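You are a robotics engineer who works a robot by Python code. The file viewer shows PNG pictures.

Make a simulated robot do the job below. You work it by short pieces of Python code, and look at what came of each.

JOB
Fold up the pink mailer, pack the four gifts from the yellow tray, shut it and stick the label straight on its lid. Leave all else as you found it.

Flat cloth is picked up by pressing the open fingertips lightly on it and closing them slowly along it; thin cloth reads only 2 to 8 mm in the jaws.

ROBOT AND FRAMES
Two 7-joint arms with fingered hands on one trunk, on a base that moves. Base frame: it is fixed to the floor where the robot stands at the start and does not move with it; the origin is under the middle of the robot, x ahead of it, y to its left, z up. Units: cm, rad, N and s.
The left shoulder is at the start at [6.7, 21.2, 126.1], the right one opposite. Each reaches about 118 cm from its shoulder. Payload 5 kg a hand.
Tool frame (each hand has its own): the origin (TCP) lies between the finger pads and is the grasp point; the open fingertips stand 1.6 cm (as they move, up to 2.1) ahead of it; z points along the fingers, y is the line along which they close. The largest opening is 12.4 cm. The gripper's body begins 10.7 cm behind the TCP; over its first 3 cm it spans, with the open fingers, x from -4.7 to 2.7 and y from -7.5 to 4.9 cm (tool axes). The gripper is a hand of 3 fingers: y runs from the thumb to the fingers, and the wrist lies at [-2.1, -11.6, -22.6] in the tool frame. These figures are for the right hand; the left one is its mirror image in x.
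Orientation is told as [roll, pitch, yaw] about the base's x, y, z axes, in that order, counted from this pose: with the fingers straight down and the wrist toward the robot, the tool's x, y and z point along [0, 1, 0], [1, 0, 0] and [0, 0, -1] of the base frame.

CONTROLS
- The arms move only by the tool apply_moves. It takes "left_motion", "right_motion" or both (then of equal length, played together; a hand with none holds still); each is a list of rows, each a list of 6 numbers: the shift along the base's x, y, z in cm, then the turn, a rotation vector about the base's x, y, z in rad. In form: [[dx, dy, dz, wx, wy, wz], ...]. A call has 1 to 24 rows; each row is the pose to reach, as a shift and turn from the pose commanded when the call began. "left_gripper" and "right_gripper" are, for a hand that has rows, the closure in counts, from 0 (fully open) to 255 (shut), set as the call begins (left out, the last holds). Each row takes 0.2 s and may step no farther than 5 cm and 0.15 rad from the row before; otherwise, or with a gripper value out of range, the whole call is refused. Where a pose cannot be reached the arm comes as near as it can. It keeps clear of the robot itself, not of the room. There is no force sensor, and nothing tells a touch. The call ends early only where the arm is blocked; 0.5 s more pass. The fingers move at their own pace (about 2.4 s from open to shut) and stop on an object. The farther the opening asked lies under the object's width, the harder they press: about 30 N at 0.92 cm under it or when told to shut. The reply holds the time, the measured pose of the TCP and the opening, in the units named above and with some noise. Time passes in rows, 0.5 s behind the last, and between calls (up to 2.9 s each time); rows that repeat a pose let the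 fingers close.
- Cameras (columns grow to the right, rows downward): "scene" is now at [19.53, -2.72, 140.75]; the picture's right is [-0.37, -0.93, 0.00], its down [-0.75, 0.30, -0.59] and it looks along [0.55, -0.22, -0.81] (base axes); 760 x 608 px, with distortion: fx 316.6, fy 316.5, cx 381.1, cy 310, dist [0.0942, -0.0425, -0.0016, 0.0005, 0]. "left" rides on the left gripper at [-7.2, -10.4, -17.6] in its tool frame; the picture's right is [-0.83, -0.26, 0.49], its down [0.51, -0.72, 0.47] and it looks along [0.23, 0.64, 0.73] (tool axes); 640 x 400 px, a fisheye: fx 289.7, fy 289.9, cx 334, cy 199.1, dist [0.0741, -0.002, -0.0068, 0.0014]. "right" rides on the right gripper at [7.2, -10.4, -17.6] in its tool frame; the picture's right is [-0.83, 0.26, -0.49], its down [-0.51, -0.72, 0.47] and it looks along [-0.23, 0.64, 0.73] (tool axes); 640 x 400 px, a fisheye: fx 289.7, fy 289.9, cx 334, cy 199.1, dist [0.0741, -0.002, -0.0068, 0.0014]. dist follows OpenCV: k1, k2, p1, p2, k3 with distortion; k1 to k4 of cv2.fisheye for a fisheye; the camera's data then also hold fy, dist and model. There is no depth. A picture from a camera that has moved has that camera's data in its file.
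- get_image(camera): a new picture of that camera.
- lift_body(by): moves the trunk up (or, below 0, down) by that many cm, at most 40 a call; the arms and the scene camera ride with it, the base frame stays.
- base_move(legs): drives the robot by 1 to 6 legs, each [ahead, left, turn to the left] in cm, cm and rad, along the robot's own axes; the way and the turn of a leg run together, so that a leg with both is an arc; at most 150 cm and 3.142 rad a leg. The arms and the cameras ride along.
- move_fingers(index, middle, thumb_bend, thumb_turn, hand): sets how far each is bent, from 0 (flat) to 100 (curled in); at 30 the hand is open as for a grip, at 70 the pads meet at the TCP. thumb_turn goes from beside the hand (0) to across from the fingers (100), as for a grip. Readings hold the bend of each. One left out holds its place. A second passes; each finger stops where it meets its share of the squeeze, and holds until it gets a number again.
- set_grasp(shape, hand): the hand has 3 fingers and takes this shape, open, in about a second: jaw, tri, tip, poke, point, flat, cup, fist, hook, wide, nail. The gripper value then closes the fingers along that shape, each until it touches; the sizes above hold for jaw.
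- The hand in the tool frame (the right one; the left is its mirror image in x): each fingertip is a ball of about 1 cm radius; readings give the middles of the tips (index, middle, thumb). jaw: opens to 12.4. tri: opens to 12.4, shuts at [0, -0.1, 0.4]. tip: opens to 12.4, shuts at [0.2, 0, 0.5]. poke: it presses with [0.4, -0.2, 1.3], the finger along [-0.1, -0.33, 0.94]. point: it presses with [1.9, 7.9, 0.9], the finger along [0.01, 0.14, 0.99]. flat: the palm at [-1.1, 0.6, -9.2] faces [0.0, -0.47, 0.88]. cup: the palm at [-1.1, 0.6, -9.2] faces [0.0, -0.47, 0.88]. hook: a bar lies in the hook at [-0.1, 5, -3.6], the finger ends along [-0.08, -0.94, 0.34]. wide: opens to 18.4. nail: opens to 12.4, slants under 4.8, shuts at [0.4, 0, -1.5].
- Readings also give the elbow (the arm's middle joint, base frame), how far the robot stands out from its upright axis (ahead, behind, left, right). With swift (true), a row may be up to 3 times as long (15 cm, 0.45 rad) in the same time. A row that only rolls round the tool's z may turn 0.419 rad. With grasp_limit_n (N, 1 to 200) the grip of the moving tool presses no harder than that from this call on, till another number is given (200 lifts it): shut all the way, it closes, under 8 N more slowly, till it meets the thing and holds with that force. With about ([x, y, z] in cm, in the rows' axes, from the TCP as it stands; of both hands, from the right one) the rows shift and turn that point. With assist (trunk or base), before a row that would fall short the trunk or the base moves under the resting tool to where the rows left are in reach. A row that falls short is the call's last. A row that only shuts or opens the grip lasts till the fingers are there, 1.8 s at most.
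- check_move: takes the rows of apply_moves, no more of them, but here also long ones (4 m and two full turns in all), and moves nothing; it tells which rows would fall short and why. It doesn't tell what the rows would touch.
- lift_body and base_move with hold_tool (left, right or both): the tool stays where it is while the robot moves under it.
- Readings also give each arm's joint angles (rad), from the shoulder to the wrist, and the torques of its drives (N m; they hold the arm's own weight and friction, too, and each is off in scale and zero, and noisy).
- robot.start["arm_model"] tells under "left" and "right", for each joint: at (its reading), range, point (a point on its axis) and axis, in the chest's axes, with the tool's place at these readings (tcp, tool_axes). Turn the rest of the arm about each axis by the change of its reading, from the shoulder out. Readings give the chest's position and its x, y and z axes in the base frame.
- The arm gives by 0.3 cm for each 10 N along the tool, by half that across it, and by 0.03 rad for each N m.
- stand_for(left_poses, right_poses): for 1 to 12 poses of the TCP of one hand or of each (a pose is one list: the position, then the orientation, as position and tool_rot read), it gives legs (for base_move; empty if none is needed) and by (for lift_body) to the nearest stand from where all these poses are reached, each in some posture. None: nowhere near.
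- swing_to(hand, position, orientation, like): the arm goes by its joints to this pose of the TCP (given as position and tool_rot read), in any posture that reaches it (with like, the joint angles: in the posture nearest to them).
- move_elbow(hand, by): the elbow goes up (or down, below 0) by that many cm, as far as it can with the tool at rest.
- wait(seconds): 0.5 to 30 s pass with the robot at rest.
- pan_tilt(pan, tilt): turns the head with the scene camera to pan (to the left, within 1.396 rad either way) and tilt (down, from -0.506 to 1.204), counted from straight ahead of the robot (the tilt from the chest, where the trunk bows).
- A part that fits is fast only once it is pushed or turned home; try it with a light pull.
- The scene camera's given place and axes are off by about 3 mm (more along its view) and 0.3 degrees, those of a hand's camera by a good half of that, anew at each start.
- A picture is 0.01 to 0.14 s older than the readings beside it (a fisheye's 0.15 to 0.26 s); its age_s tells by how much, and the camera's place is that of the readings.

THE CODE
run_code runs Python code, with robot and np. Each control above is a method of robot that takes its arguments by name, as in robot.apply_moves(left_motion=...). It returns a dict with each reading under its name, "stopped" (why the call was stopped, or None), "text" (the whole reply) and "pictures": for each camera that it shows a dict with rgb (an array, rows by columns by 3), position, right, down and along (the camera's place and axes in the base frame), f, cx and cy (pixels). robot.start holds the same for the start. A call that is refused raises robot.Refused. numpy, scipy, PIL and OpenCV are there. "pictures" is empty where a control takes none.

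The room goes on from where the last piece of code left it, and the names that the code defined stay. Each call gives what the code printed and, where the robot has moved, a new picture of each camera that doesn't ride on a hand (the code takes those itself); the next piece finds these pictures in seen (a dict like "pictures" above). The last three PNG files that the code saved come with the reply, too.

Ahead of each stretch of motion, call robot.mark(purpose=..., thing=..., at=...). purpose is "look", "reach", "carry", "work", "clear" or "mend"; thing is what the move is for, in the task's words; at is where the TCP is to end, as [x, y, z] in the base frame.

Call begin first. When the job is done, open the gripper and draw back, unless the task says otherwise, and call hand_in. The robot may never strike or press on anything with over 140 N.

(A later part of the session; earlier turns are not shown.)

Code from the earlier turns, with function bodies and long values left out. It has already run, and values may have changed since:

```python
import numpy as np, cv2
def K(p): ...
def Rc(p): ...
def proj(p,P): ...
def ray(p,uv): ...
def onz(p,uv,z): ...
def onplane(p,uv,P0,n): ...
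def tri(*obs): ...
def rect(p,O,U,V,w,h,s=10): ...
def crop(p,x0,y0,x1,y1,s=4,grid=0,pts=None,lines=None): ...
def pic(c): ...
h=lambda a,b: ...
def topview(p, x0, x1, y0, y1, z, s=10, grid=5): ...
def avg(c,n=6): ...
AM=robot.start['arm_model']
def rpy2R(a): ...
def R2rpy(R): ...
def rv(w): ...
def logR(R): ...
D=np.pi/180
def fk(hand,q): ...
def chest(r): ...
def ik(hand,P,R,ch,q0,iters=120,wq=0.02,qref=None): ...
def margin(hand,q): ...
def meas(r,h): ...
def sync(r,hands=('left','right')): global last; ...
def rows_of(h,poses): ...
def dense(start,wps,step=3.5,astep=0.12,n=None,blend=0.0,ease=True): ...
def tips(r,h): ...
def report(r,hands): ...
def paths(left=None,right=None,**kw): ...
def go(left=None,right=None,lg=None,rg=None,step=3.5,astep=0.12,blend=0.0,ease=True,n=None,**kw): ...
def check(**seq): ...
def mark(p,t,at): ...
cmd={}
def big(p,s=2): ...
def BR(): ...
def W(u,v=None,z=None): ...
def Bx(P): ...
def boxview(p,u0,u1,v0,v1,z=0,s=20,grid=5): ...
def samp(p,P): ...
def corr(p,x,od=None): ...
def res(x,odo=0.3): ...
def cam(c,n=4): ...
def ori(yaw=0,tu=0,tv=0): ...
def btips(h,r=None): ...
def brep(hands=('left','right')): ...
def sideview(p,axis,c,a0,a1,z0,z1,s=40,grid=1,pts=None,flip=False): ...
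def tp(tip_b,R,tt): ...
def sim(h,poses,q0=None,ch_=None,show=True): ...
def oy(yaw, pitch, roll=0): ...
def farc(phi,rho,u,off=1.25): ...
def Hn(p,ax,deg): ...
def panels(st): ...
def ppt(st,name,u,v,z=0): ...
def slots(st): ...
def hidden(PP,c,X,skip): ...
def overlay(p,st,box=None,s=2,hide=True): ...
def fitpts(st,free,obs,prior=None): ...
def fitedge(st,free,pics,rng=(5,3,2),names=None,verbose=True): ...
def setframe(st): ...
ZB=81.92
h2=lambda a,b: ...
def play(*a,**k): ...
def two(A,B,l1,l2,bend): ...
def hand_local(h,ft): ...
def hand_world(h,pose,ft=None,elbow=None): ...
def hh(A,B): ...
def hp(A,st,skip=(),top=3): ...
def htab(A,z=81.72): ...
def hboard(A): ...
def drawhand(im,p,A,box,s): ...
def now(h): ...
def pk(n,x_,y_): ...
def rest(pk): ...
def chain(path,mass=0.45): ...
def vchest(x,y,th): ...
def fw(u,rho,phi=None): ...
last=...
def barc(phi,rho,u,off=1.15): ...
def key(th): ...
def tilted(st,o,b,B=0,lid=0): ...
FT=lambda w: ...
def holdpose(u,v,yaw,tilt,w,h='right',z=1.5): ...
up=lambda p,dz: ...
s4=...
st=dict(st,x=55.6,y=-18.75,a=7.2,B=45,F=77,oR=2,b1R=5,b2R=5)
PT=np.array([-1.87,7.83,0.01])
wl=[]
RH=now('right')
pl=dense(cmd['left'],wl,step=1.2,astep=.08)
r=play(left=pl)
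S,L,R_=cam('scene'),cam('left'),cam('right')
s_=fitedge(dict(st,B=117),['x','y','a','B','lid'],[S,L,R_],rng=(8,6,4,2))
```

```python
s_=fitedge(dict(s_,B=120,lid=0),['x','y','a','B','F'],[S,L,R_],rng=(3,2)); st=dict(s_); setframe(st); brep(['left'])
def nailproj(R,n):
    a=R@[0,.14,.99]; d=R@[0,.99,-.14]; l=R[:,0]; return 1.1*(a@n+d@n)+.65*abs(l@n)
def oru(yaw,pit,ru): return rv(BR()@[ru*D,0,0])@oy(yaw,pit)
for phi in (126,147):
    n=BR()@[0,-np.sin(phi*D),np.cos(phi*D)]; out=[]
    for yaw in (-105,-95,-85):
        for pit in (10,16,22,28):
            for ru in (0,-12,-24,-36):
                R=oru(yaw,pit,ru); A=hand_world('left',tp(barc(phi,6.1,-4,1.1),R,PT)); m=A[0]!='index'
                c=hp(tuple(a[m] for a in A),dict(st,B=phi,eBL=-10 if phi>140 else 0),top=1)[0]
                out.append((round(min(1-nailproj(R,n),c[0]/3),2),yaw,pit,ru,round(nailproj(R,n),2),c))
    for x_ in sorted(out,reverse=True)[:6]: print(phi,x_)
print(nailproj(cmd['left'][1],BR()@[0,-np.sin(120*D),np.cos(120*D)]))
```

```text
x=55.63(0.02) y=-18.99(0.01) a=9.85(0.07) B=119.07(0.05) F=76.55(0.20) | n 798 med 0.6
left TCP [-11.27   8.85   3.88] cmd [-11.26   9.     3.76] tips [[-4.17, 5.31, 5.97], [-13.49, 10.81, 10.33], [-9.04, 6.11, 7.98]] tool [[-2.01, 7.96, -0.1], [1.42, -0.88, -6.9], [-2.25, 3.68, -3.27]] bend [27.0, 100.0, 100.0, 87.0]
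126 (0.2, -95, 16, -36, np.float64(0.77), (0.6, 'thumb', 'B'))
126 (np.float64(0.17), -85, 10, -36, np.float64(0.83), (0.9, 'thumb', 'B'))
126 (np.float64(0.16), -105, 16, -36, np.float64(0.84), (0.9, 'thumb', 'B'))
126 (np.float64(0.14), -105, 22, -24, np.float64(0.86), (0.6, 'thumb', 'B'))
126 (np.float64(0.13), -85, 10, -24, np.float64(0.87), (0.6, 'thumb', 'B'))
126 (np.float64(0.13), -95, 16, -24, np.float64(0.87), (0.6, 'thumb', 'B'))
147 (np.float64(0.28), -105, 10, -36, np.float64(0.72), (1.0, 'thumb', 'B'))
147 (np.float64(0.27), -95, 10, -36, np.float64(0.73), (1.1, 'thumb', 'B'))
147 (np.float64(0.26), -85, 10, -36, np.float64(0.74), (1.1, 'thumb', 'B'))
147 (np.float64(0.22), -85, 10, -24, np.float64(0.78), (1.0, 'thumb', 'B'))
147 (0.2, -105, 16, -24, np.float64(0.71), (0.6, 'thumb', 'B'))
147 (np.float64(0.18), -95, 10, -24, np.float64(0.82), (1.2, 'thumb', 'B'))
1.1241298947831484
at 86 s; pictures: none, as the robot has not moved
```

```python
wl=[tp(barc(122.5,6.15,-4,0.95),oru(-98,15,-34),PT)]
pl=dense(cmd['left'],wl,step=1,astep=.12); o=sim('left',pl)
P0,R0_=cmd['right']; Ub=BR()
wr=[(P0+Ub@[0,-.5,1.6],R0_),(P0+Ub@[10,-.5,1.8],R0_),(P0+Ub@[20,-.8,4],R0_),(P0+Ub@[26,-1.5,5.5],R0_)]
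pr=dense(cmd['right'],wr,step=3.3,blend=.5); pr=[wr[0]]+dense(wr[0],wr[1:],step=3.6,blend=2)
o=sim('right',pr); s1=dict(st,B=123)
for p,oo in zip(pr,o): A=hand_world('right',p,elbow=oo[8:11]); print(hp(A,s1,top=3),hboard(A))
r=robot.check_move(left_motion=rows_of('left',pl)); print(r['text'][:100]); ok='every' in r['text']
r=robot.check_move(right_motion=rows_of('right',pr)); print(r['text'][:100]); ok&='every' in r['text']
if ok:
    mark('work','pink mailer: back wall',wl[-1][0])
    r=play(left=pl+[pl[-1]]*len(pr),right=[cmd['right']]*len(pl)+pr); brep()
    S,L,R_=cam('scene'),cam('left'),cam('right')
    s_=fitedge(dict(st,B=122),['x','y','a','B','F'],[S,L,R_],rng=(6,4,2))
    overlay(S,s_,(180,160,560,420),4).save('a.png'); overlay(L,s_).save('b.png'); overlay(R_,s_).save('c.png')
```

```text
left maxerr 0.0 min margins [1.62 0.97 1.56 1.04 0.75 0.42 1.78] elbow end [ 15. -47. 102.] min z 102.0
right maxerr 0.0 min margins [1.42 1.13 1.04 0.2  1.83 1.08 2.54] elbow end [130. -49. 122.] min z 106.0
[(0.3, 'wrist', 'tuck'), (1.1, 'thumb', 'F'), (1.2, 'flange', 'tuck')] (25.3, 'arm')
[(0.6, 'wrist', 'tuck'), (1.1, 'thumb', 'F'), (1.2, 'flange', 'tuck')] (25.3, 'arm')
[(1.1, 'palm', 'lid'), (1.1, 'thumb', 'F'), (1.3, 'flange', 'tuck')] (25.8, 'arm')
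[(1.1, 'palm', 'lid'), (1.2, 'thumb', 'F'), (1.2, 'thumb', 'eFR')] (25.1, 'thumb')
[(0.9, 'palm', 'lid'), (1.1, 'palm', 'dR'), (1.4, 'palm', 'tuck')] (22.1, 'thumb')
[(0.6, 'palm', 'dR'), (0.8, 'palm', 'lid'), (1.7, 'middle', 'dR')] (19.2, 'thumb')
[(0.3, 'palm', 'dR'), (1.4, 'middle', 'dR'), (1.8, 'middle', 'lid')] (16.4, 'thumb')
[(0.8, 'palm', 'dR'), (1.2, 'middle', 'dR'), (2.3, 'thumb', 'iR')] (14.0, 'thumb')
[(1.5, 'middle', 'dR'), (3.2, 'palm', 'dR'), (3.9, 'thumb', 'iR')] (12.3, 'thumb')
[(2.2, 'middle', 'dR'), (4.4, 'index', 'dR'), (4.4, 'palm', 'dR')] (11.8, 'thumb')
every row is in reach
left fingertips at the last pose, as now bent (base frame): [[51.0, -15.0, 87.
every row is in reach
right fingertips at the last pose, as now bent (base frame): [[76.2, -18.5, 88
left P [ 43.53 -14.95  84.35] rpy [-35.4 -17.   11.9] err [ 0.03 -0.16  0.13] [-0.  -0.2  0. ] w 11.9 elb [ 15. -47. 102.] marg 0.43
right P [ 81.62 -17.93  89.  ] rpy [-29.8  -3.  178.9] err [0.28 0.09 0.24] [-0.   0.1  0.1] w 8.37 elb [130. -49. 122.] marg 0.21
left TCP [-11.23   6.05   2.43] cmd [-11.23   6.21   2.3 ] tips [[-4.22, 4.75, 5.8], [-13.66, 11.12, 6.76], [-8.88, 6.19, 7.3]] tool [[-1.94, 7.64, -0.07], [1.42, -0.88, -6.9], [-2.25, 3.68, -3.27]] bend [28.0, 100.0, 100.0, 87.0]
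right TCP [25.79 -3.41  7.08] cmd [25.5  -3.44  6.84] tips [[20.63, -2.91, 6.46], [21.11, -0.91, 7.65], [31.03, -4.22, 6.53]] tool [[0.87, 5.12, 0.53], [-1.5, 5.09, 0.51], [-0.04, -5.32, 0.33]] bend [43.0, 44.0, 43.0, 99.0]
x=55.17(0.03) y=-17.05(0.03) a=16.43(0.13) B=128.97(0.09) F=66.06(0.60) | n 489 med 0.5
at 90 s; pictures: scene, a.png, b.png, c.png
```

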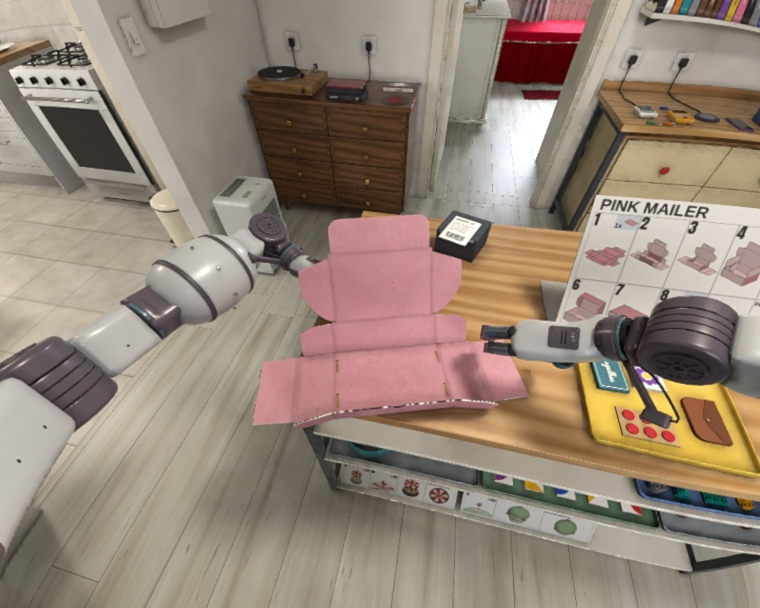

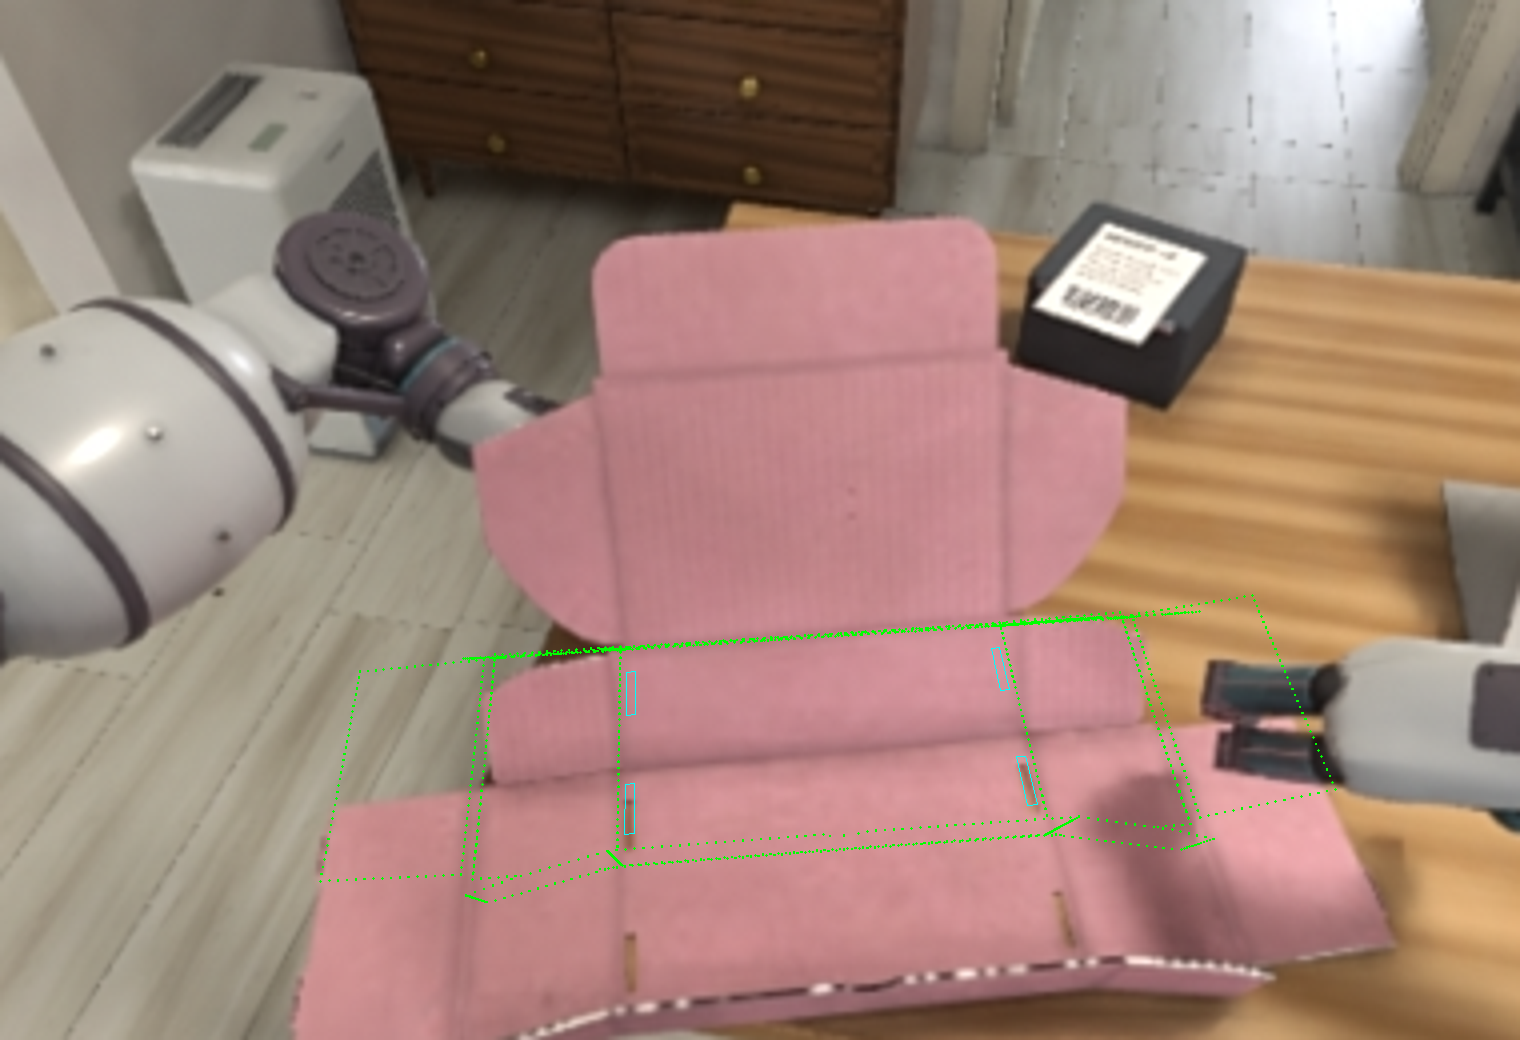

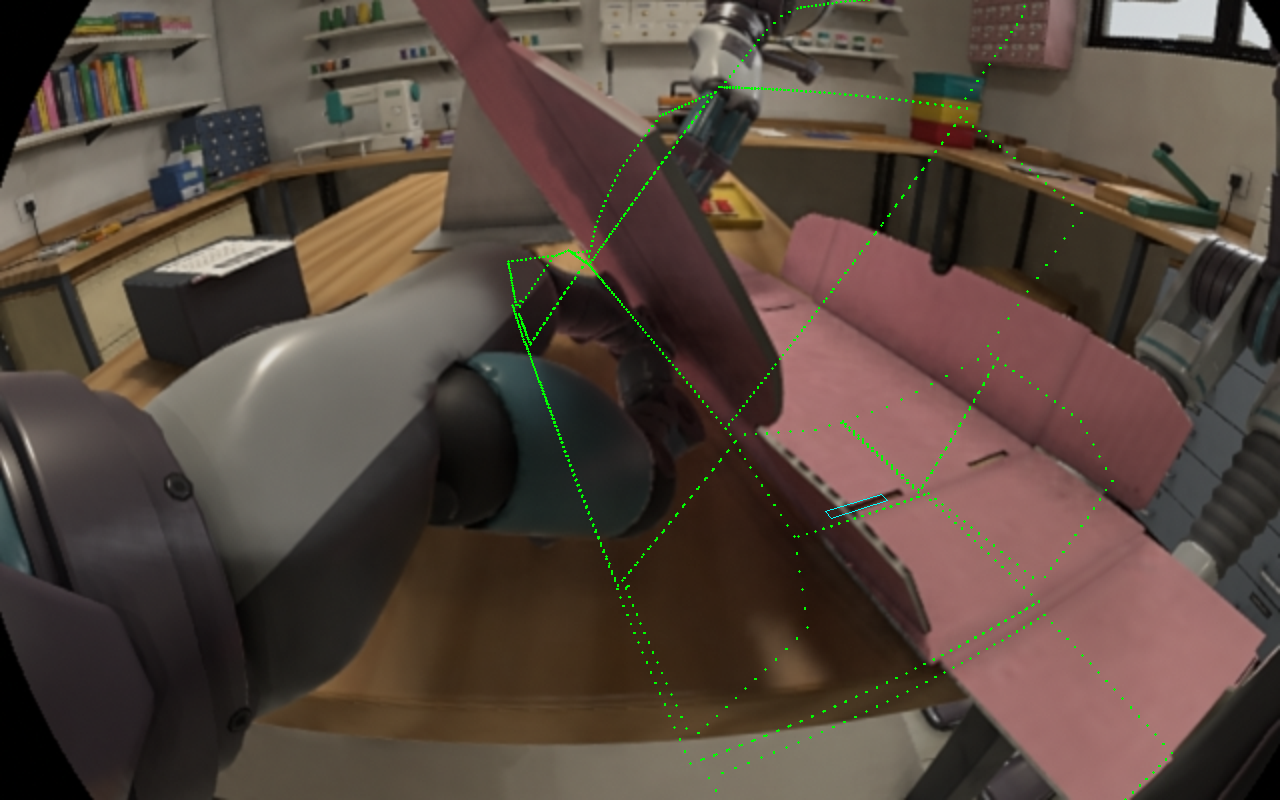

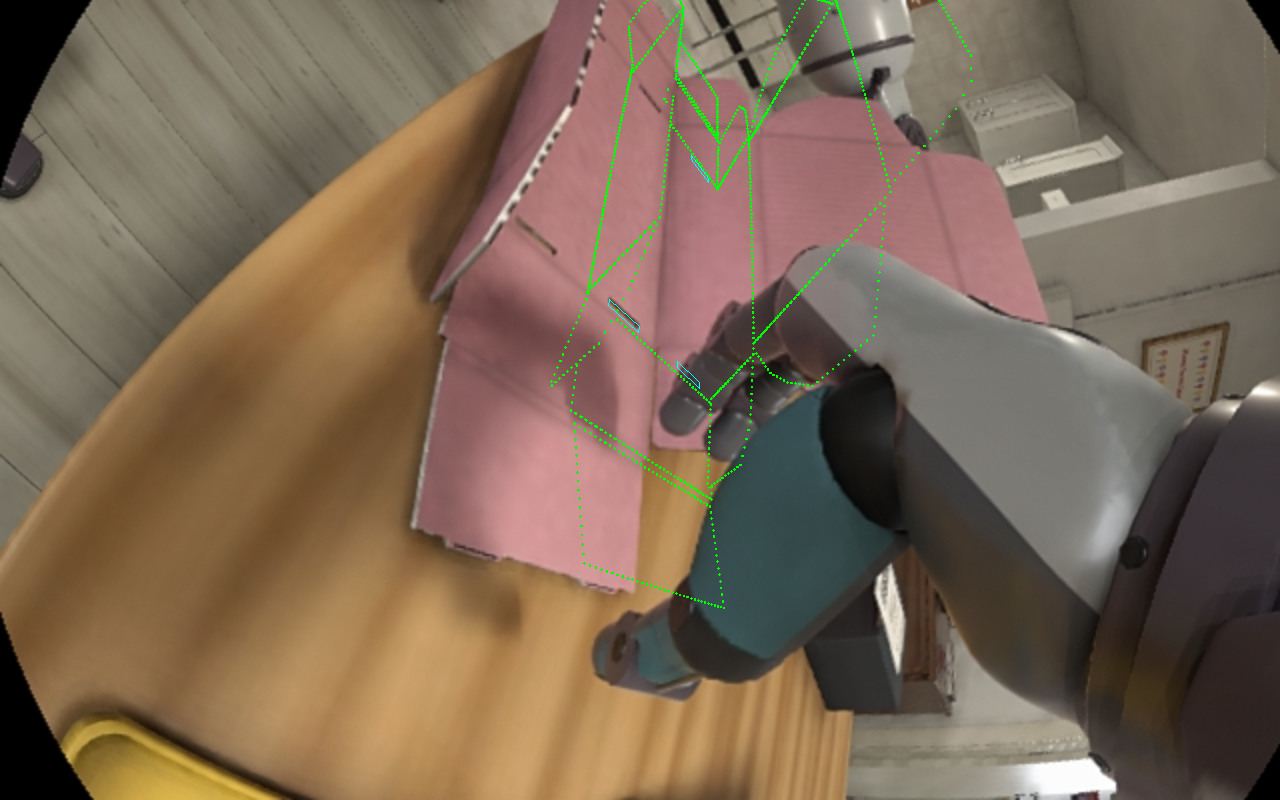

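```python
def s4(x_,y_,box=(180,160),k=4): return np.array([x_/k+box[0]-.5,y_/k+box[1]-.5])
s_=dict(st,y=-27,x=57,a=16,B=60,lid=0,F=77,eBL=0,eBR=0)
s_=fitpts(s_,['x','y','a','B','F'],[(S,s4(629,822),'base',-10.95,3.93),(S,s4(630,962),'base',-10.95,-3.93),(S,s4(1028,784),'base',10.95,3.93),(S,s4(1066,920),'base',10.95,-3.93),(S,s4(1007,351),'lid',10.48,29.25),(S,s4(595,378),'lid',-10.48,29.25),(S,s4(1128,960),'F',11.31,-14.7),(L,h2(988,459),'base',-10.95,-3.93),(R_,h2(624,316),'base',10.95,3.93)])
s_=fitedge(s_,['x','y','a','B','F','lid','eBL','eBR','eFL','eFR','oR','b1R'],[S,L,R_],rng=(4,3,2))
overlay(S,s_,(180,180,560,460),4).save('a.png'); overlay(L,s_).save('b.png'); overlay(R_,s_).save('c.png')
```

```text
{'x': 57.68, 'y': -25.13, 'a': 18.12, 'B': 61.03, 'F': 72.54} res [ 0.3  0.5  0.8 -0.2 -0.1  0.4 -0.6 -1.  -0.1 -0.3 -0.4  0.3  0.1 -0.  -1.8  0.3 -1.8 -1.1]
x=57.71(0.01) y=-25.31(0.01) a=17.83(0.04) B=58.63(0.22) F=74.78(0.26) lid=1.68(0.35) eBL=5.28(0.37) eBR=4.17(0.95) eFL=-10.72(0.69) eFR=-8.46(0.37) oR=1.74(0.38) b1R=-5.08(1.01) | n 1548 med 0.48
at 90 s; pictures: a.png, b.png, c.png
```

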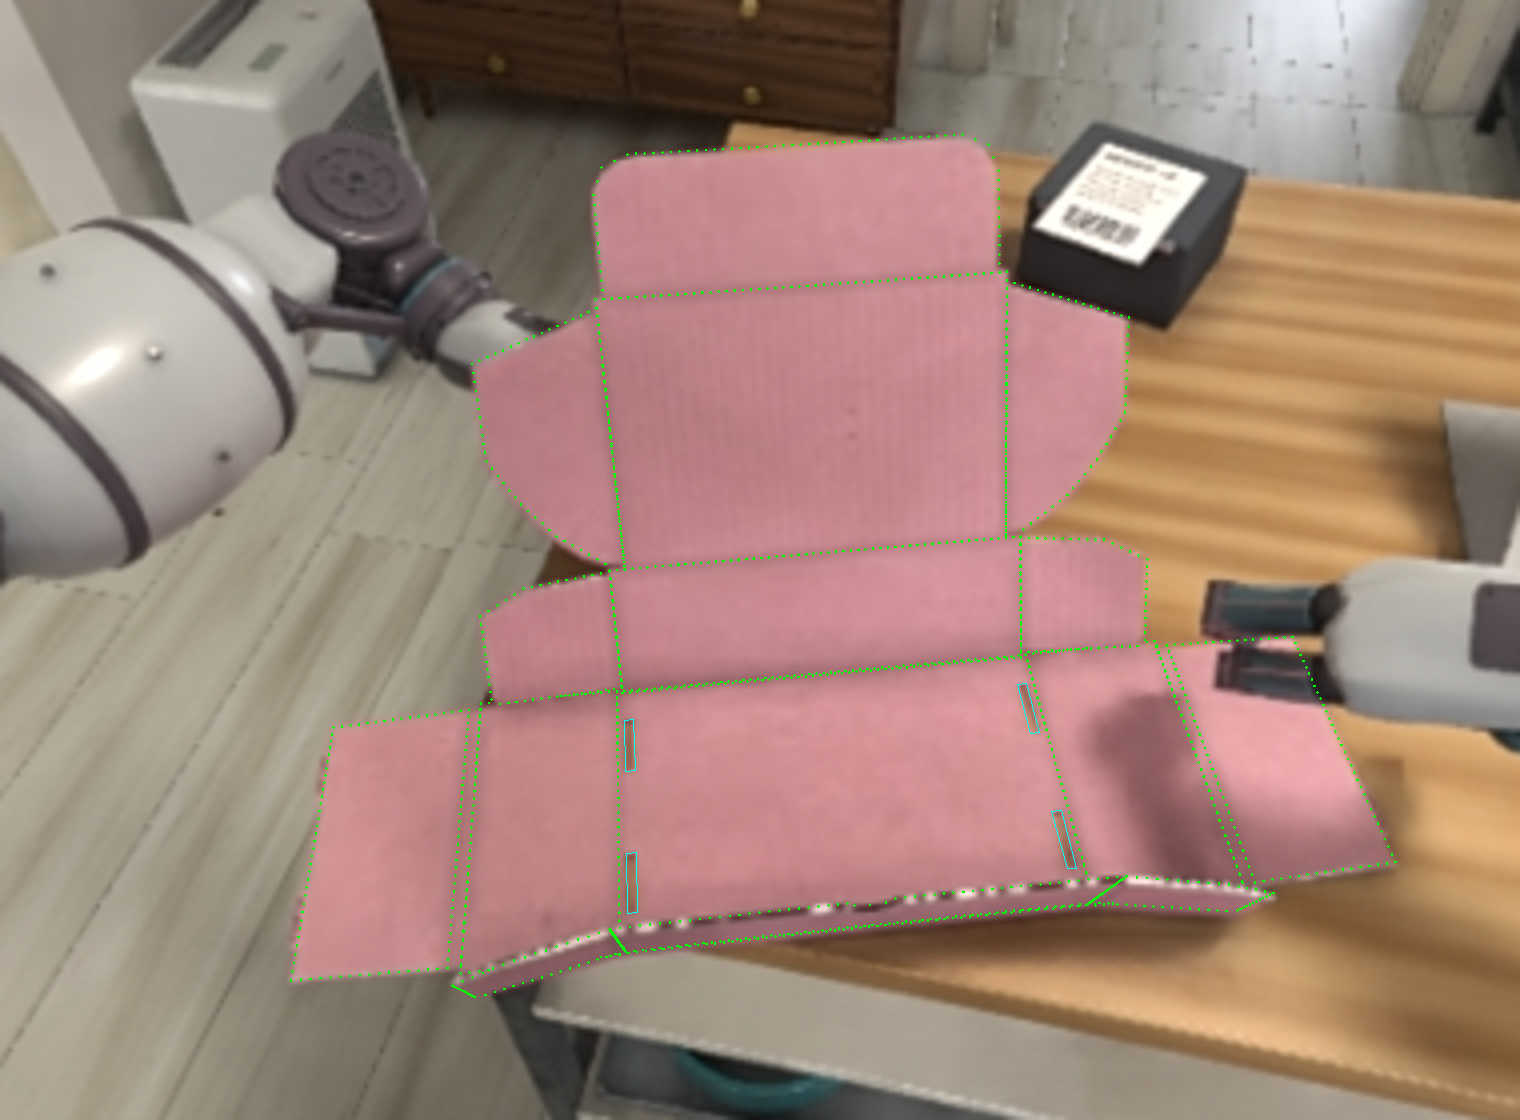

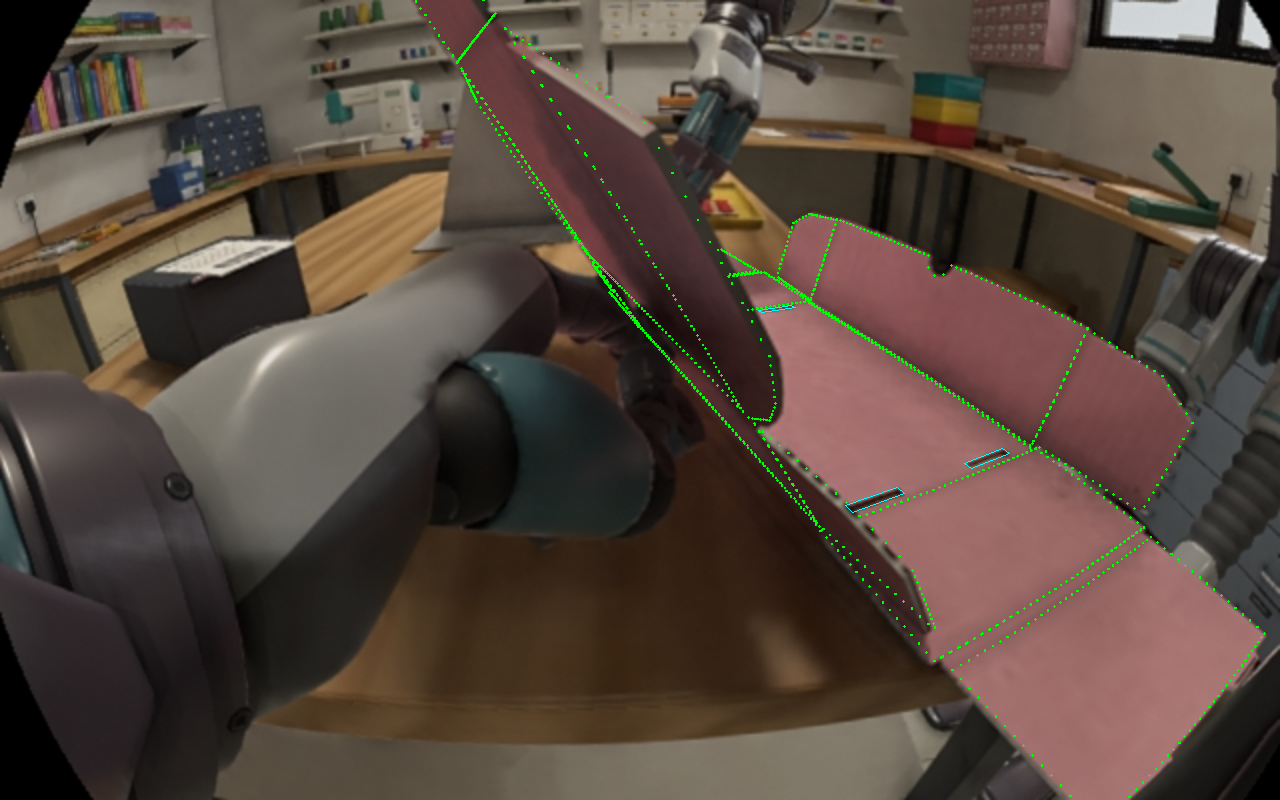

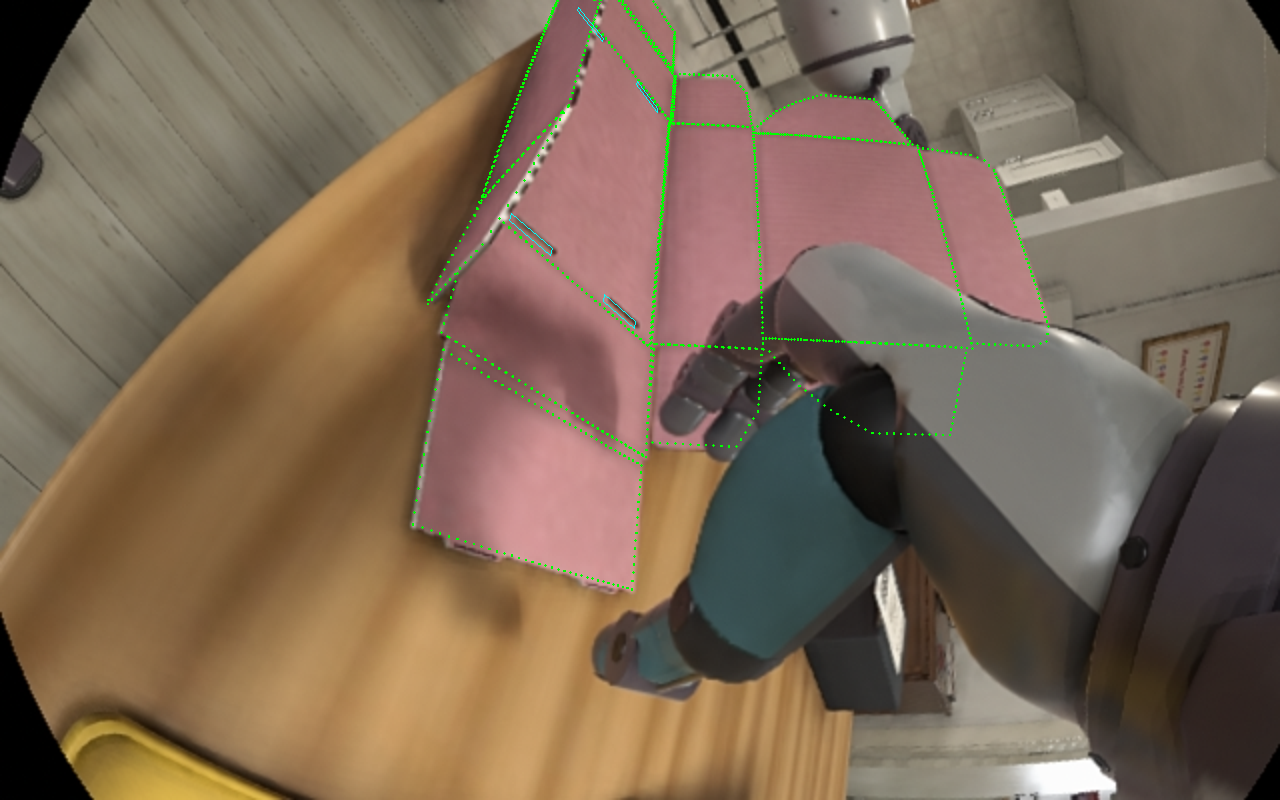

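```python
st=dict(s_,b1R=0,b2R=0,oR=1); setframe(st); brep()
print(hp(now('left'),st,top=3))
def fingpose(u,v,z,yaw,pit,w):
    ft=np.array(FT(w)); R=oy(yaw,pit); return (W(u,v,z)-R@(ft[0]+ft[1])/2,R),ft
for w in (8.3,11):
  for yaw in (0,15):
    for pit,v0 in ((5,-5),(15,-4.6),(22,-4.2),(28,-3.6)):
        ps,ft=fingpose(-2,v0,1.5,yaw,pit,w)
        o=sim('right',dense(cmd['right'],[up(ps,8),ps]),show=False); RH=hand_world('right',ps,ft,elbow=o[-1,8:11])
        f=hp(RH,st,skip=[k for k in panels(st) if k not in ('F',)],top=1)[0]
        for l in range(0,-45,-2):
            c=hp(RH,dict(st,B=147,lid=l),skip=['base','F','eFR','oR','oL','iR','brR','iL','brL','eFL'],top=1)[0]
            if c[0]>0 and hp(RH,dict(st,B=147,lid=l-10),skip=['base','F','eFR','oR','oL','iR','brR','iL','brL','eFL'],top=1)[0][0]>c[0]: break
        m=RH[0]=='thumb'
        print(w,yaw,pit,v0,f,l,c,htab(tuple(a[m] for a in RH)),'err',o[:,0].max().round(1),o[:,1:8].min(0).round(2),o[-1,8:11].round(0))
```

```text
left TCP [-10.33  14.21   2.43] cmd [-10.31  14.36   2.3 ] tips [[-3.57, 11.95, 5.8], [-12.03, 19.57, 6.76], [-7.98, 14.02, 7.3]] tool [[-1.94, 7.64, -0.07], [1.42, -0.88, -6.9], [-2.25, 3.68, -3.27]] bend [28.0, 100.0, 100.0, 87.0]
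right TCP [25.02 -0.29  7.08] cmd [24.73 -0.29  6.84] tips [[19.98, 0.92, 6.46], [20.73, 2.82, 7.65], [30.1, -1.83, 6.53]] tool [[0.87, 5.12, 0.53], [-1.5, 5.09, 0.51], [-0.04, -5.32, 0.33]] bend [43.0, 44.0, 43.0, 99.0]
[(-0.2, 'index', 'B'), (-0.2, 'index', 'lid'), (0.8, 'thumb', 'lid')]
8.3 0 5 -5 (1.6, 'index', 'F') -18 (0.1, 'middle', 'lid') (5.4, 'thumb') err 5.6 [1.14 0.   1.06 0.   1.88 0.24 2.49] [ 71. -87.  85.]
8.3 0 15 -4.6 (1.3, 'index', 'F') -12 (0.3, 'middle', 'lid') (4.7, 'thumb') err 6.2 [1.02 0.   1.06 0.   1.89 0.51 2.45] [ 74. -92.  86.]
8.3 0 22 -4.2 (0.7, 'index', 'F') -8 (0.3, 'middle', 'lid') (3.9, 'thumb') err 5.5 [1.04 0.21 1.06 0.   1.89 0.73 2.4 ] [ 84. -90.  84.]
8.3 0 28 -3.6 (0.2, 'index', 'F') -4 (0.1, 'middle', 'lid') (2.9, 'thumb') err 4.5 [1.09 0.43 1.06 0.   1.89 0.89 2.33] [ 92. -87.  83.]
8.3 15 5 -5 (1.3, 'index', 'F') -20 (0.1, 'palm', 'lid') (4.3, 'thumb') err 5.8 [1.37 0.46 1.06 0.   1.89 0.2  2.52] [ 89. -75.  79.]
8.3 15 15 -4.6 (1.0, 'index', 'F') -14 (0.3, 'middle', 'lid') (3.6, 'thumb') err 6.6 [1.29 0.56 1.06 0.   1.9  0.53 2.47] [ 97. -76.  80.]
8.3 15 22 -4.2 (0.5, 'index', 'F') -10 (0.4, 'middle', 'lid') (2.9, 'thumb') err 5.8 [1.31 0.75 1.06 0.   1.9  0.81 2.4 ] [105. -74.  82.]
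8.3 15 28 -3.6 (0.1, 'index', 'F') -6 (0.2, 'middle', 'lid') (2.0, 'thumb') err 4.9 [1.32 0.89 1.06 0.   1.89 0.98 2.31] [109. -72.  84.]
11 0 5 -5 (0.9, 'index', 'F') -14 (0.4, 'middle', 'lid') (7.9, 'thumb') err 6.7 [1.09 0.   1.06 0.   1.89 0.23 2.51] [ 70. -89.  86.]
11 0 15 -4.6 (-0.0, 'index', 'F') -6 (0.1, 'middle', 'lid') (7.1, 'thumb') err 7.0 [0.99 0.   1.06 0.   1.89 0.54 2.46] [ 75. -93.  87.]
11 0 22 -4.2 (-0.6, 'index', 'F') -2 (0.2, 'middle', 'lid') (6.3, 'thumb') err 6.1 [1.01 0.23 1.06 0.   1.89 0.77 2.42] [ 85. -91.  84.]
11 0 28 -3.6 (-0.8, 'index', 'F') 0 (0.4, 'middle', 'lid') (5.2, 'thumb') err 4.9 [1.06 0.45 1.06 0.   1.89 0.92 2.34] [ 93. -88.  83.]
11 15 5 -5 (0.7, 'index', 'F') -16 (0.3, 'palm', 'lid') (6.5, 'thumb') err 7.2 [1.26 0.25 1.06 0.   1.89 0.2  2.54] [ 80. -81.  80.]
11 15 15 -4.6 (-0.2, 'index', 'F') -8 (0.1, 'palm', 'lid') (5.8, 'thumb') err 7.6 [1.27 0.55 1.06 0.   1.9  0.56 2.5 ] [ 98. -77.  81.]
11 15 22 -4.2 (-0.8, 'index', 'F') -4 (0.3, 'middle', 'lid') (5.0, 'thumb') err 6.4 [1.28 0.78 1.06 0.   1.9  0.86 2.42] [107. -74.  83.]
11 15 28 -3.6 (-1.0, 'index', 'F') 0 (0.1, 'middle', 'lid') (4.0, 'thumb') err 5.4 [1.3  0.92 1.06 0.   1.89 1.03 2.32] [110. -72.  85.]
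at 90 s; pictures: none, as the robot has not moved
```

```python
print(st)
print(last['text'])
S=cam('scene',4); L=cam('left',4); Rr=cam('right',4)
big(S).save('s.png'); big(L).save('l.png'); big(Rr).save('r.png')
```

```text
{'x': 57.71135069039712, 'y': -25.31065691294728, 'z': 82.05283742229874, 'a': 17.828930987499103, 'F': 74.77790976088242, 'B': 58.62775887793203, 'lid': 1.67804411256972, 'tuck': 0.0, 'dL': 0.0, 'dR': 0.0, 'eFL': -10.72235115185156, 'eFR': -8.460990880600564, 'eBL': 5.276530304944711, 'eBR': 4.167118605499839, 'oL': 0.0, 'b1L': 0.0, 'b2L': 0.0, 'oR': 1, 'b1R': 0, 'b2R': 0, 'rx': 0.14889830964579628, 'ry': 0.22514076466208652}
time: 90.2
left_position: [43.53, -14.95, 84.35]
left_tool_rot: [-0.618, -0.297, 0.207]
left_gripper_width: 11.9
left_shape: point
left_bend: [28.0, 100.0, 100.0, 87.0]
left_fingertips: [[-1.94, 7.64, -0.07], [1.42, -0.88, -6.9], [-2.25, 3.68, -3.27]]
left_joint angles: [1.347, 0.574, -1.004, 1.215, 2.114, -1.581, -0.967]
left_joint torques: [46.32, 11.49, 16.91, 6.67, 1.9, -0.11, -0.09]
left_elbow: [14.72, -46.66, 101.74]
right_position: [81.62, -17.93, 89.0]
right_tool_rot: [-0.52, -0.053, 3.122]
right_gripper_width: 8.37
right_shape: jaw
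right_bend: [43.0, 44.0, 43.0, 99.0]
right_fingertips: [[0.87, 5.12, 0.53], [-1.5, 5.09, 0.51], [-0.04, -5.32, 0.33]]
right_joint angles: [1.531, 1.44, -1.508, 2.304, 1.058, -0.466, -0.49]
right_joint torques: [24.0, 10.62, 11.7, 3.07, -0.08, 1.12, -0.12]
right_elbow: [130.45, -49.28, 121.63]
left joints allow a turn about the tool's z of: [0.873, -4.189]
right joints allow a turn about the tool's z of: [0.0, -3.665]
trunk travel left (down, up): [-45.3, 11.1]
robot x, y, heading: [66.37, -77.93, 1.765]
stands out: [86.7, 26.0, 54.1, 76.3]
chest position: [65.52, -73.16, 126.83]
chest axes: [[-0.1748, 0.8857, -0.43], [-0.9811, -0.1936, 0.0], [-0.0832, 0.4219, 0.9028]]
head pan, tilt: [0.0, 0.852]
at 90 s; pictures: s.png, l.png, r.png
```

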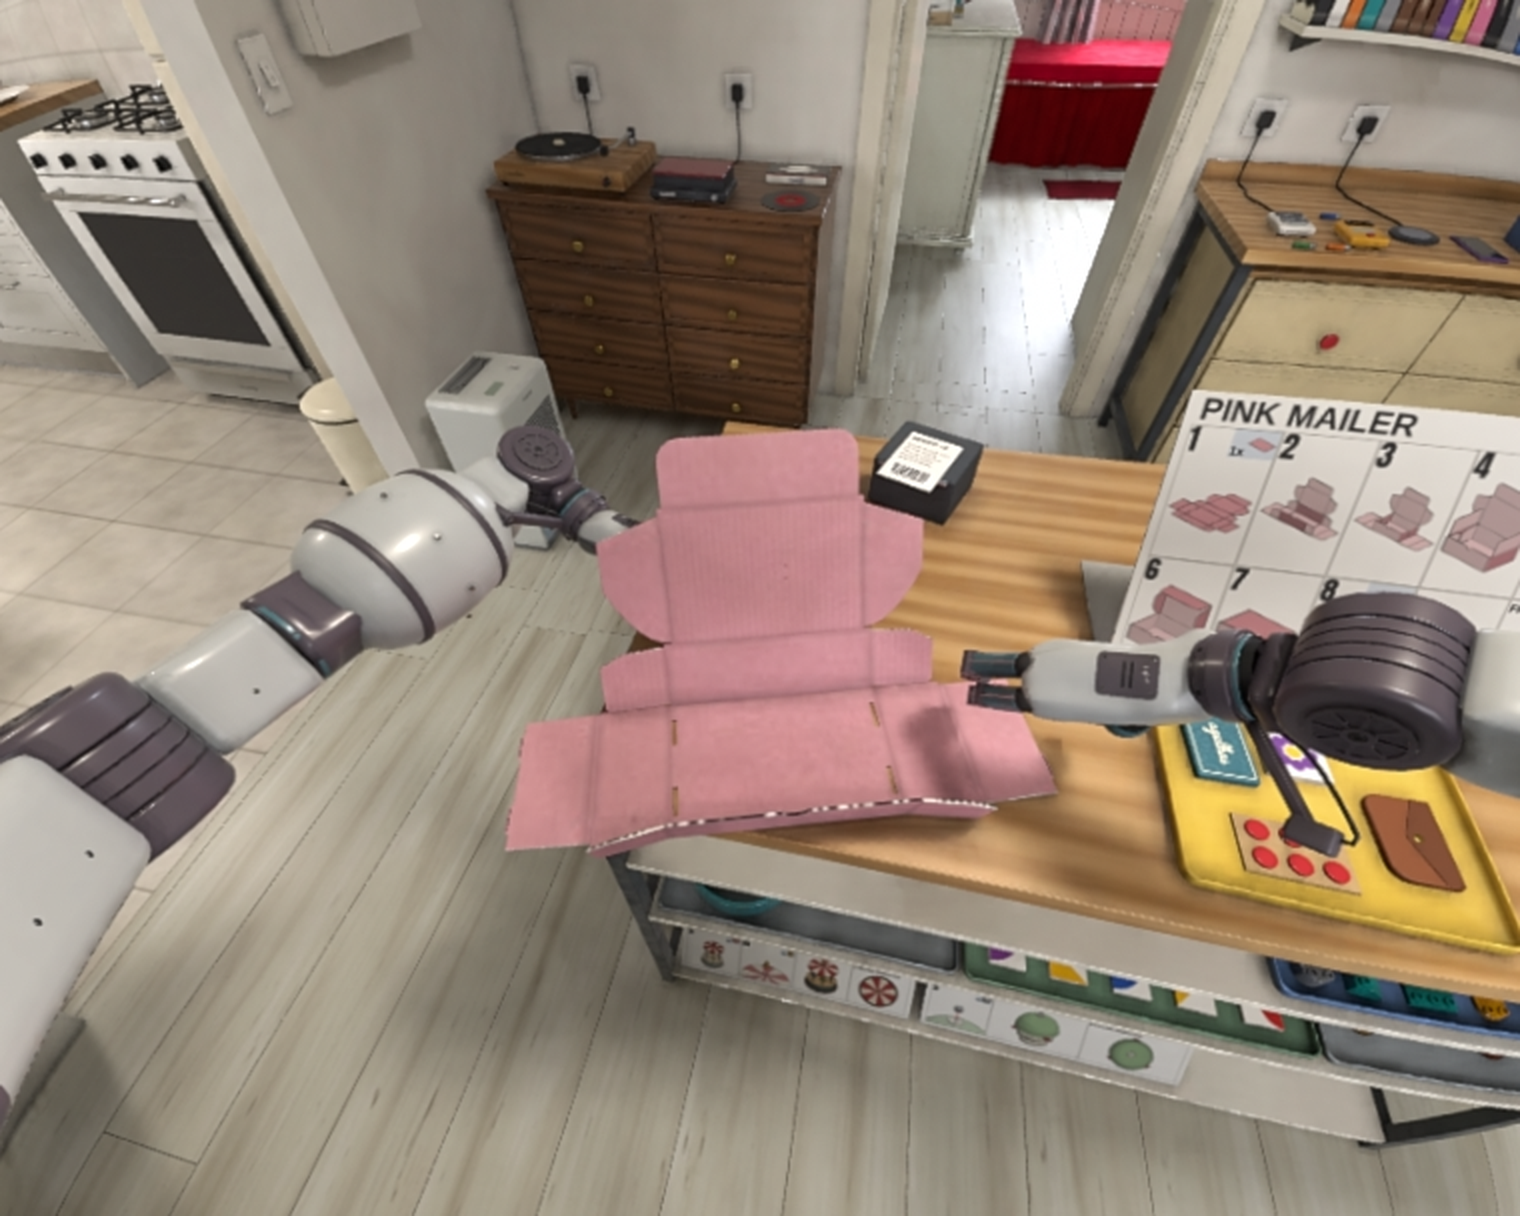

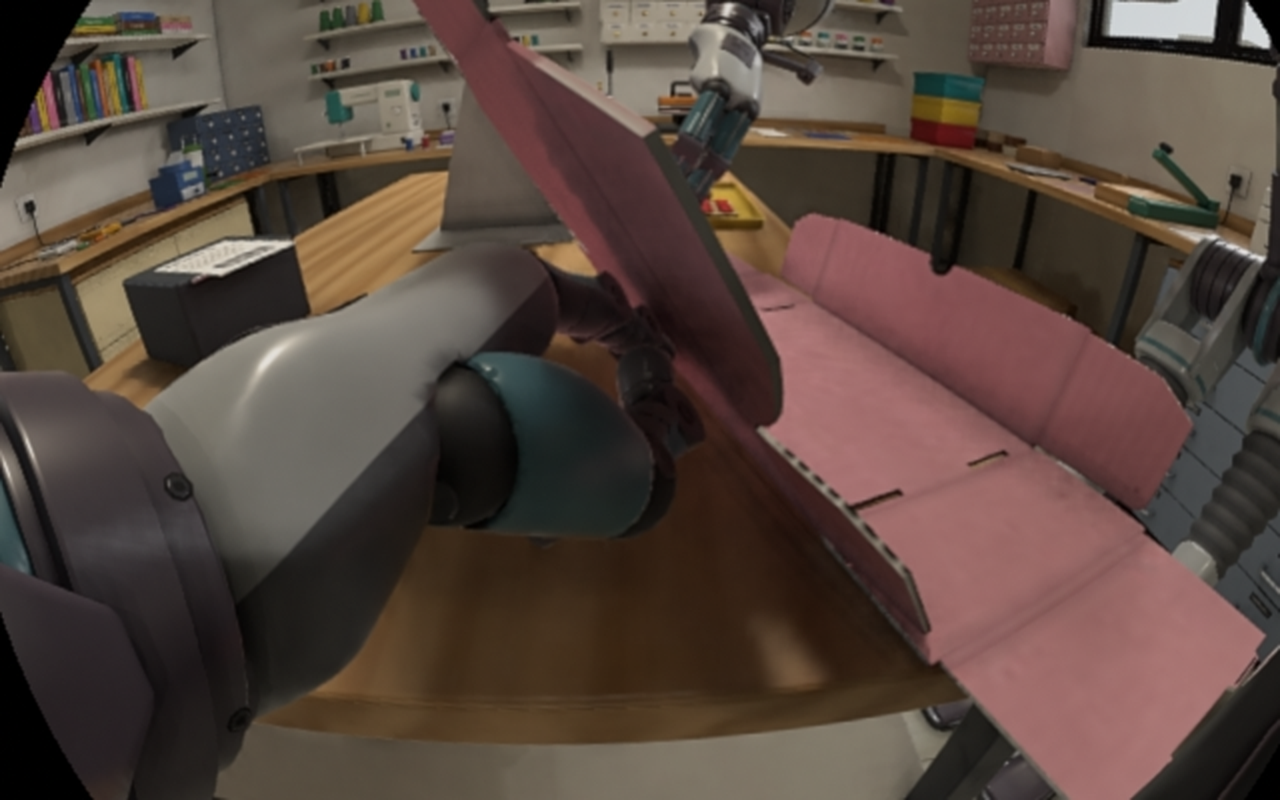

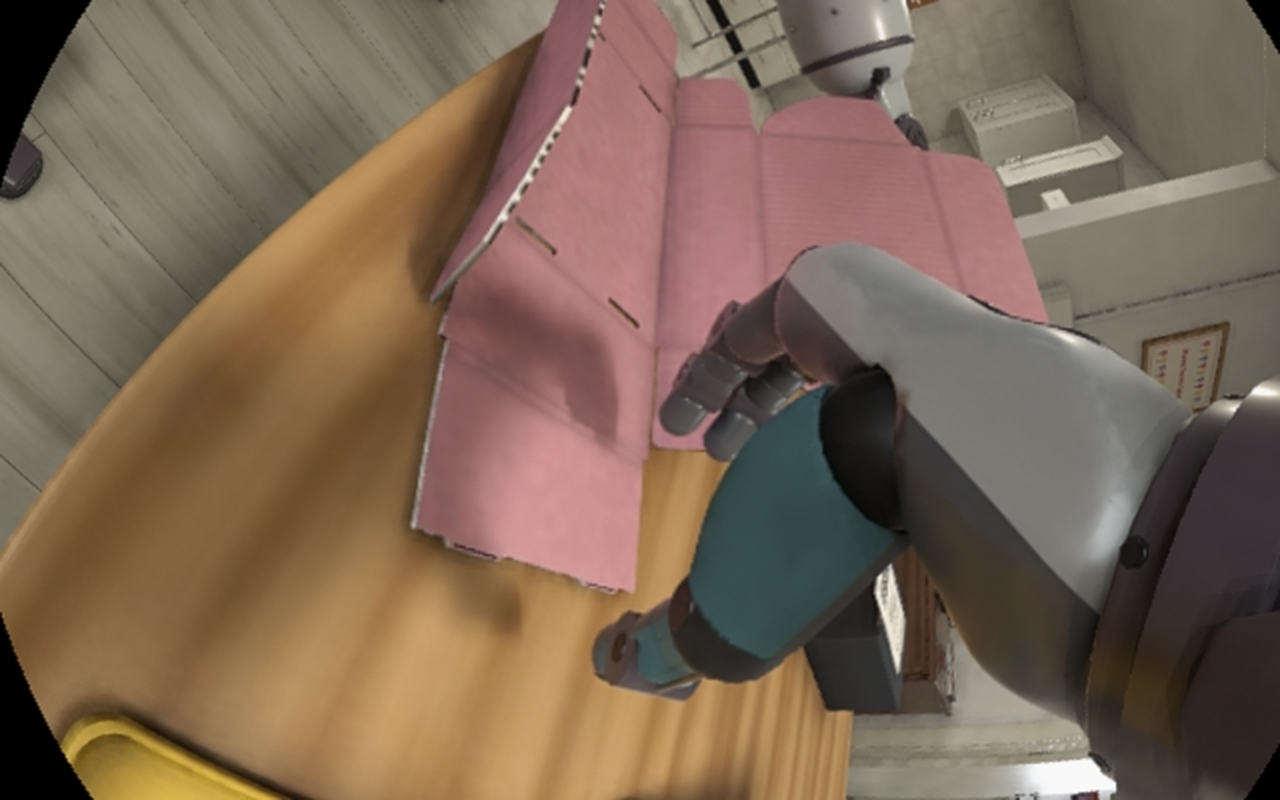

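```python
st=fitedge(st,['x','y','a','F','B','lid','eFL','eFR','eBL','eBR','oR','b1R','oL'],[S,L,Rr]); setframe(st)
print(np.array(AM['left']['range']).round(2).tolist()); print(np.array(AM['right']['range']).round(2).tolist())
brep()
for h in ('left','right'):
    A=now(h); print(h,'wrist',Bx(A[1][A[0]=='wrist'][0]).round(1),'tool axes(box)',(BR().T@cmd[h][1]).T.round(2).tolist(),hp(A,st))
def cage(h,u,v,z,e=50,tu=0,yaw=0):
    m=1 if h=='right' else -1
    R=BR()@rv([0,0,yaw*D])@BR().T@ori(0,0,0); R=rv(BR()@[0,m*(90-e)*D,0])@R; R=rv(BR()@[tu*D,0,0])@R
    return (W(m*u,v,z),R)
for e in (40,50,60):
  print('e',e)
  for h in ('left','right'):
    wp=[cage(h,24,0,9,e),cage(h,16,0,2,e),cage(h,14,0,4.5,e),cage(h,7,0,4,e)]
    ps=dense(cmd[h],wp); o=sim(h,ps)
    print('  errs',o[:,0].round(1)[::2])
```

```text
x=57.72(0.01) y=-25.31(0.01) a=17.83(0.04) F=74.80(0.27) B=58.64(0.22) lid=1.65(0.35) eFL=-10.87(0.68) eFR=-8.45(0.38) eBL=5.39(0.34) eBR=4.20(0.90) oR=1.69(0.39) b1R=-0.50(1.03) oL=0.65(0.20) | n 1552 med 0.47
[[-1.15, 2.97], [-0.4, 2.57], [-2.57, 2.57], [0.03, 2.51], [-2.86, 2.86], [-2.01, 2.01], [-3.0, 3.0]]
[[-1.15, 2.97], [-0.4, 2.57], [-2.57, 2.57], [0.03, 2.51], [-2.86, 2.86], [-2.01, 2.01], [-3.0, 3.0]]
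left TCP [-10.33  14.21   2.43] cmd [-10.31  14.37   2.3 ] tips [[-3.57, 11.95, 5.8], [-12.03, 19.57, 6.76], [-7.98, 14.02, 7.3]] tool [[-1.94, 7.64, -0.07], [1.42, -0.88, -6.9], [-2.25, 3.68, -3.27]] bend [28.0, 100.0, 100.0, 87.0]
right TCP [25.02 -0.29  7.08] cmd [24.73 -0.29  6.84] tips [[19.98, 0.92, 6.46], [20.73, 2.83, 7.65], [30.09, -1.82, 6.53]] tool [[0.87, 5.12, 0.53], [-1.5, 5.09, 0.51], [-0.04, -5.32, 0.33]] bend [43.0, 44.0, 43.0, 99.0]
left wrist [-24.8  30.6  15.5] tool axes(box) [[0.25, 0.79, -0.55], [0.95, -0.1, 0.29], [0.17, -0.6, -0.78]] [(-0.2, 'index', 'B'), (-0.2, 'index', 'lid'), (0.8, 'thumb', 'lid')]
right wrist [ 34.  -13.3  27.1] tool axes(box) [[-0.31, -0.81, -0.5], [-0.94, 0.33, 0.05], [0.12, 0.48, -0.87]] [(5.2, 'index', 'brR'), (5.2, 'index', 'iR'), (5.3, 'index', 'oR')]
e 40
left maxerr 0.0 min margins [1.62 0.98 1.45 0.16 0.69 0.44 0.92] elbow end [  4. -74. 100.] min z 100.0
  errs [0. 0. 0. 0. 0. 0. 0. 0. 0. 0. 0. 0.]
right maxerr 0.0 min margins [1.43 1.09 0.88 0.21 0.73 1.54 1.52] elbow end [125. -45. 110.] min z 110.0
  errs [0. 0. 0. 0. 0. 0. 0. 0. 0. 0. 0. 0. 0.]
e 50
left maxerr 0.0 min margins [1.62 0.98 1.53 0.1  0.74 0.44 1.21] elbow end [  4. -70. 101.] min z 101.0
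  errs [0. 0. 0. 0. 0. 0. 0. 0. 0. 0. 0. 0.]
right maxerr 0.0 min margins [1.44 1.09 1.06 0.21 1.41 1.45 1.46] elbow end [124. -43. 111.] min z 111.0
  errs [0. 0. 0. 0. 0. 0. 0. 0. 0. 0. 0. 0.]
e 60
left maxerr 0.0 min margins [1.62 0.99 1.54 0.05 0.75 0.44 1.35] elbow end [  5. -66. 100.] min z 100.0
  errs [0. 0. 0. 0. 0. 0. 0. 0. 0. 0. 0. 0.]
right maxerr 0.0 min margins [1.44 1.11 1.06 0.19 1.75 1.22 1.5 ] elbow end [123. -41. 111.] min z 111.0
  errs [0. 0. 0. 0. 0. 0. 0. 0. 0. 0. 0. 0.]
at 90 s; pictures: none, as the robot has not moved
```

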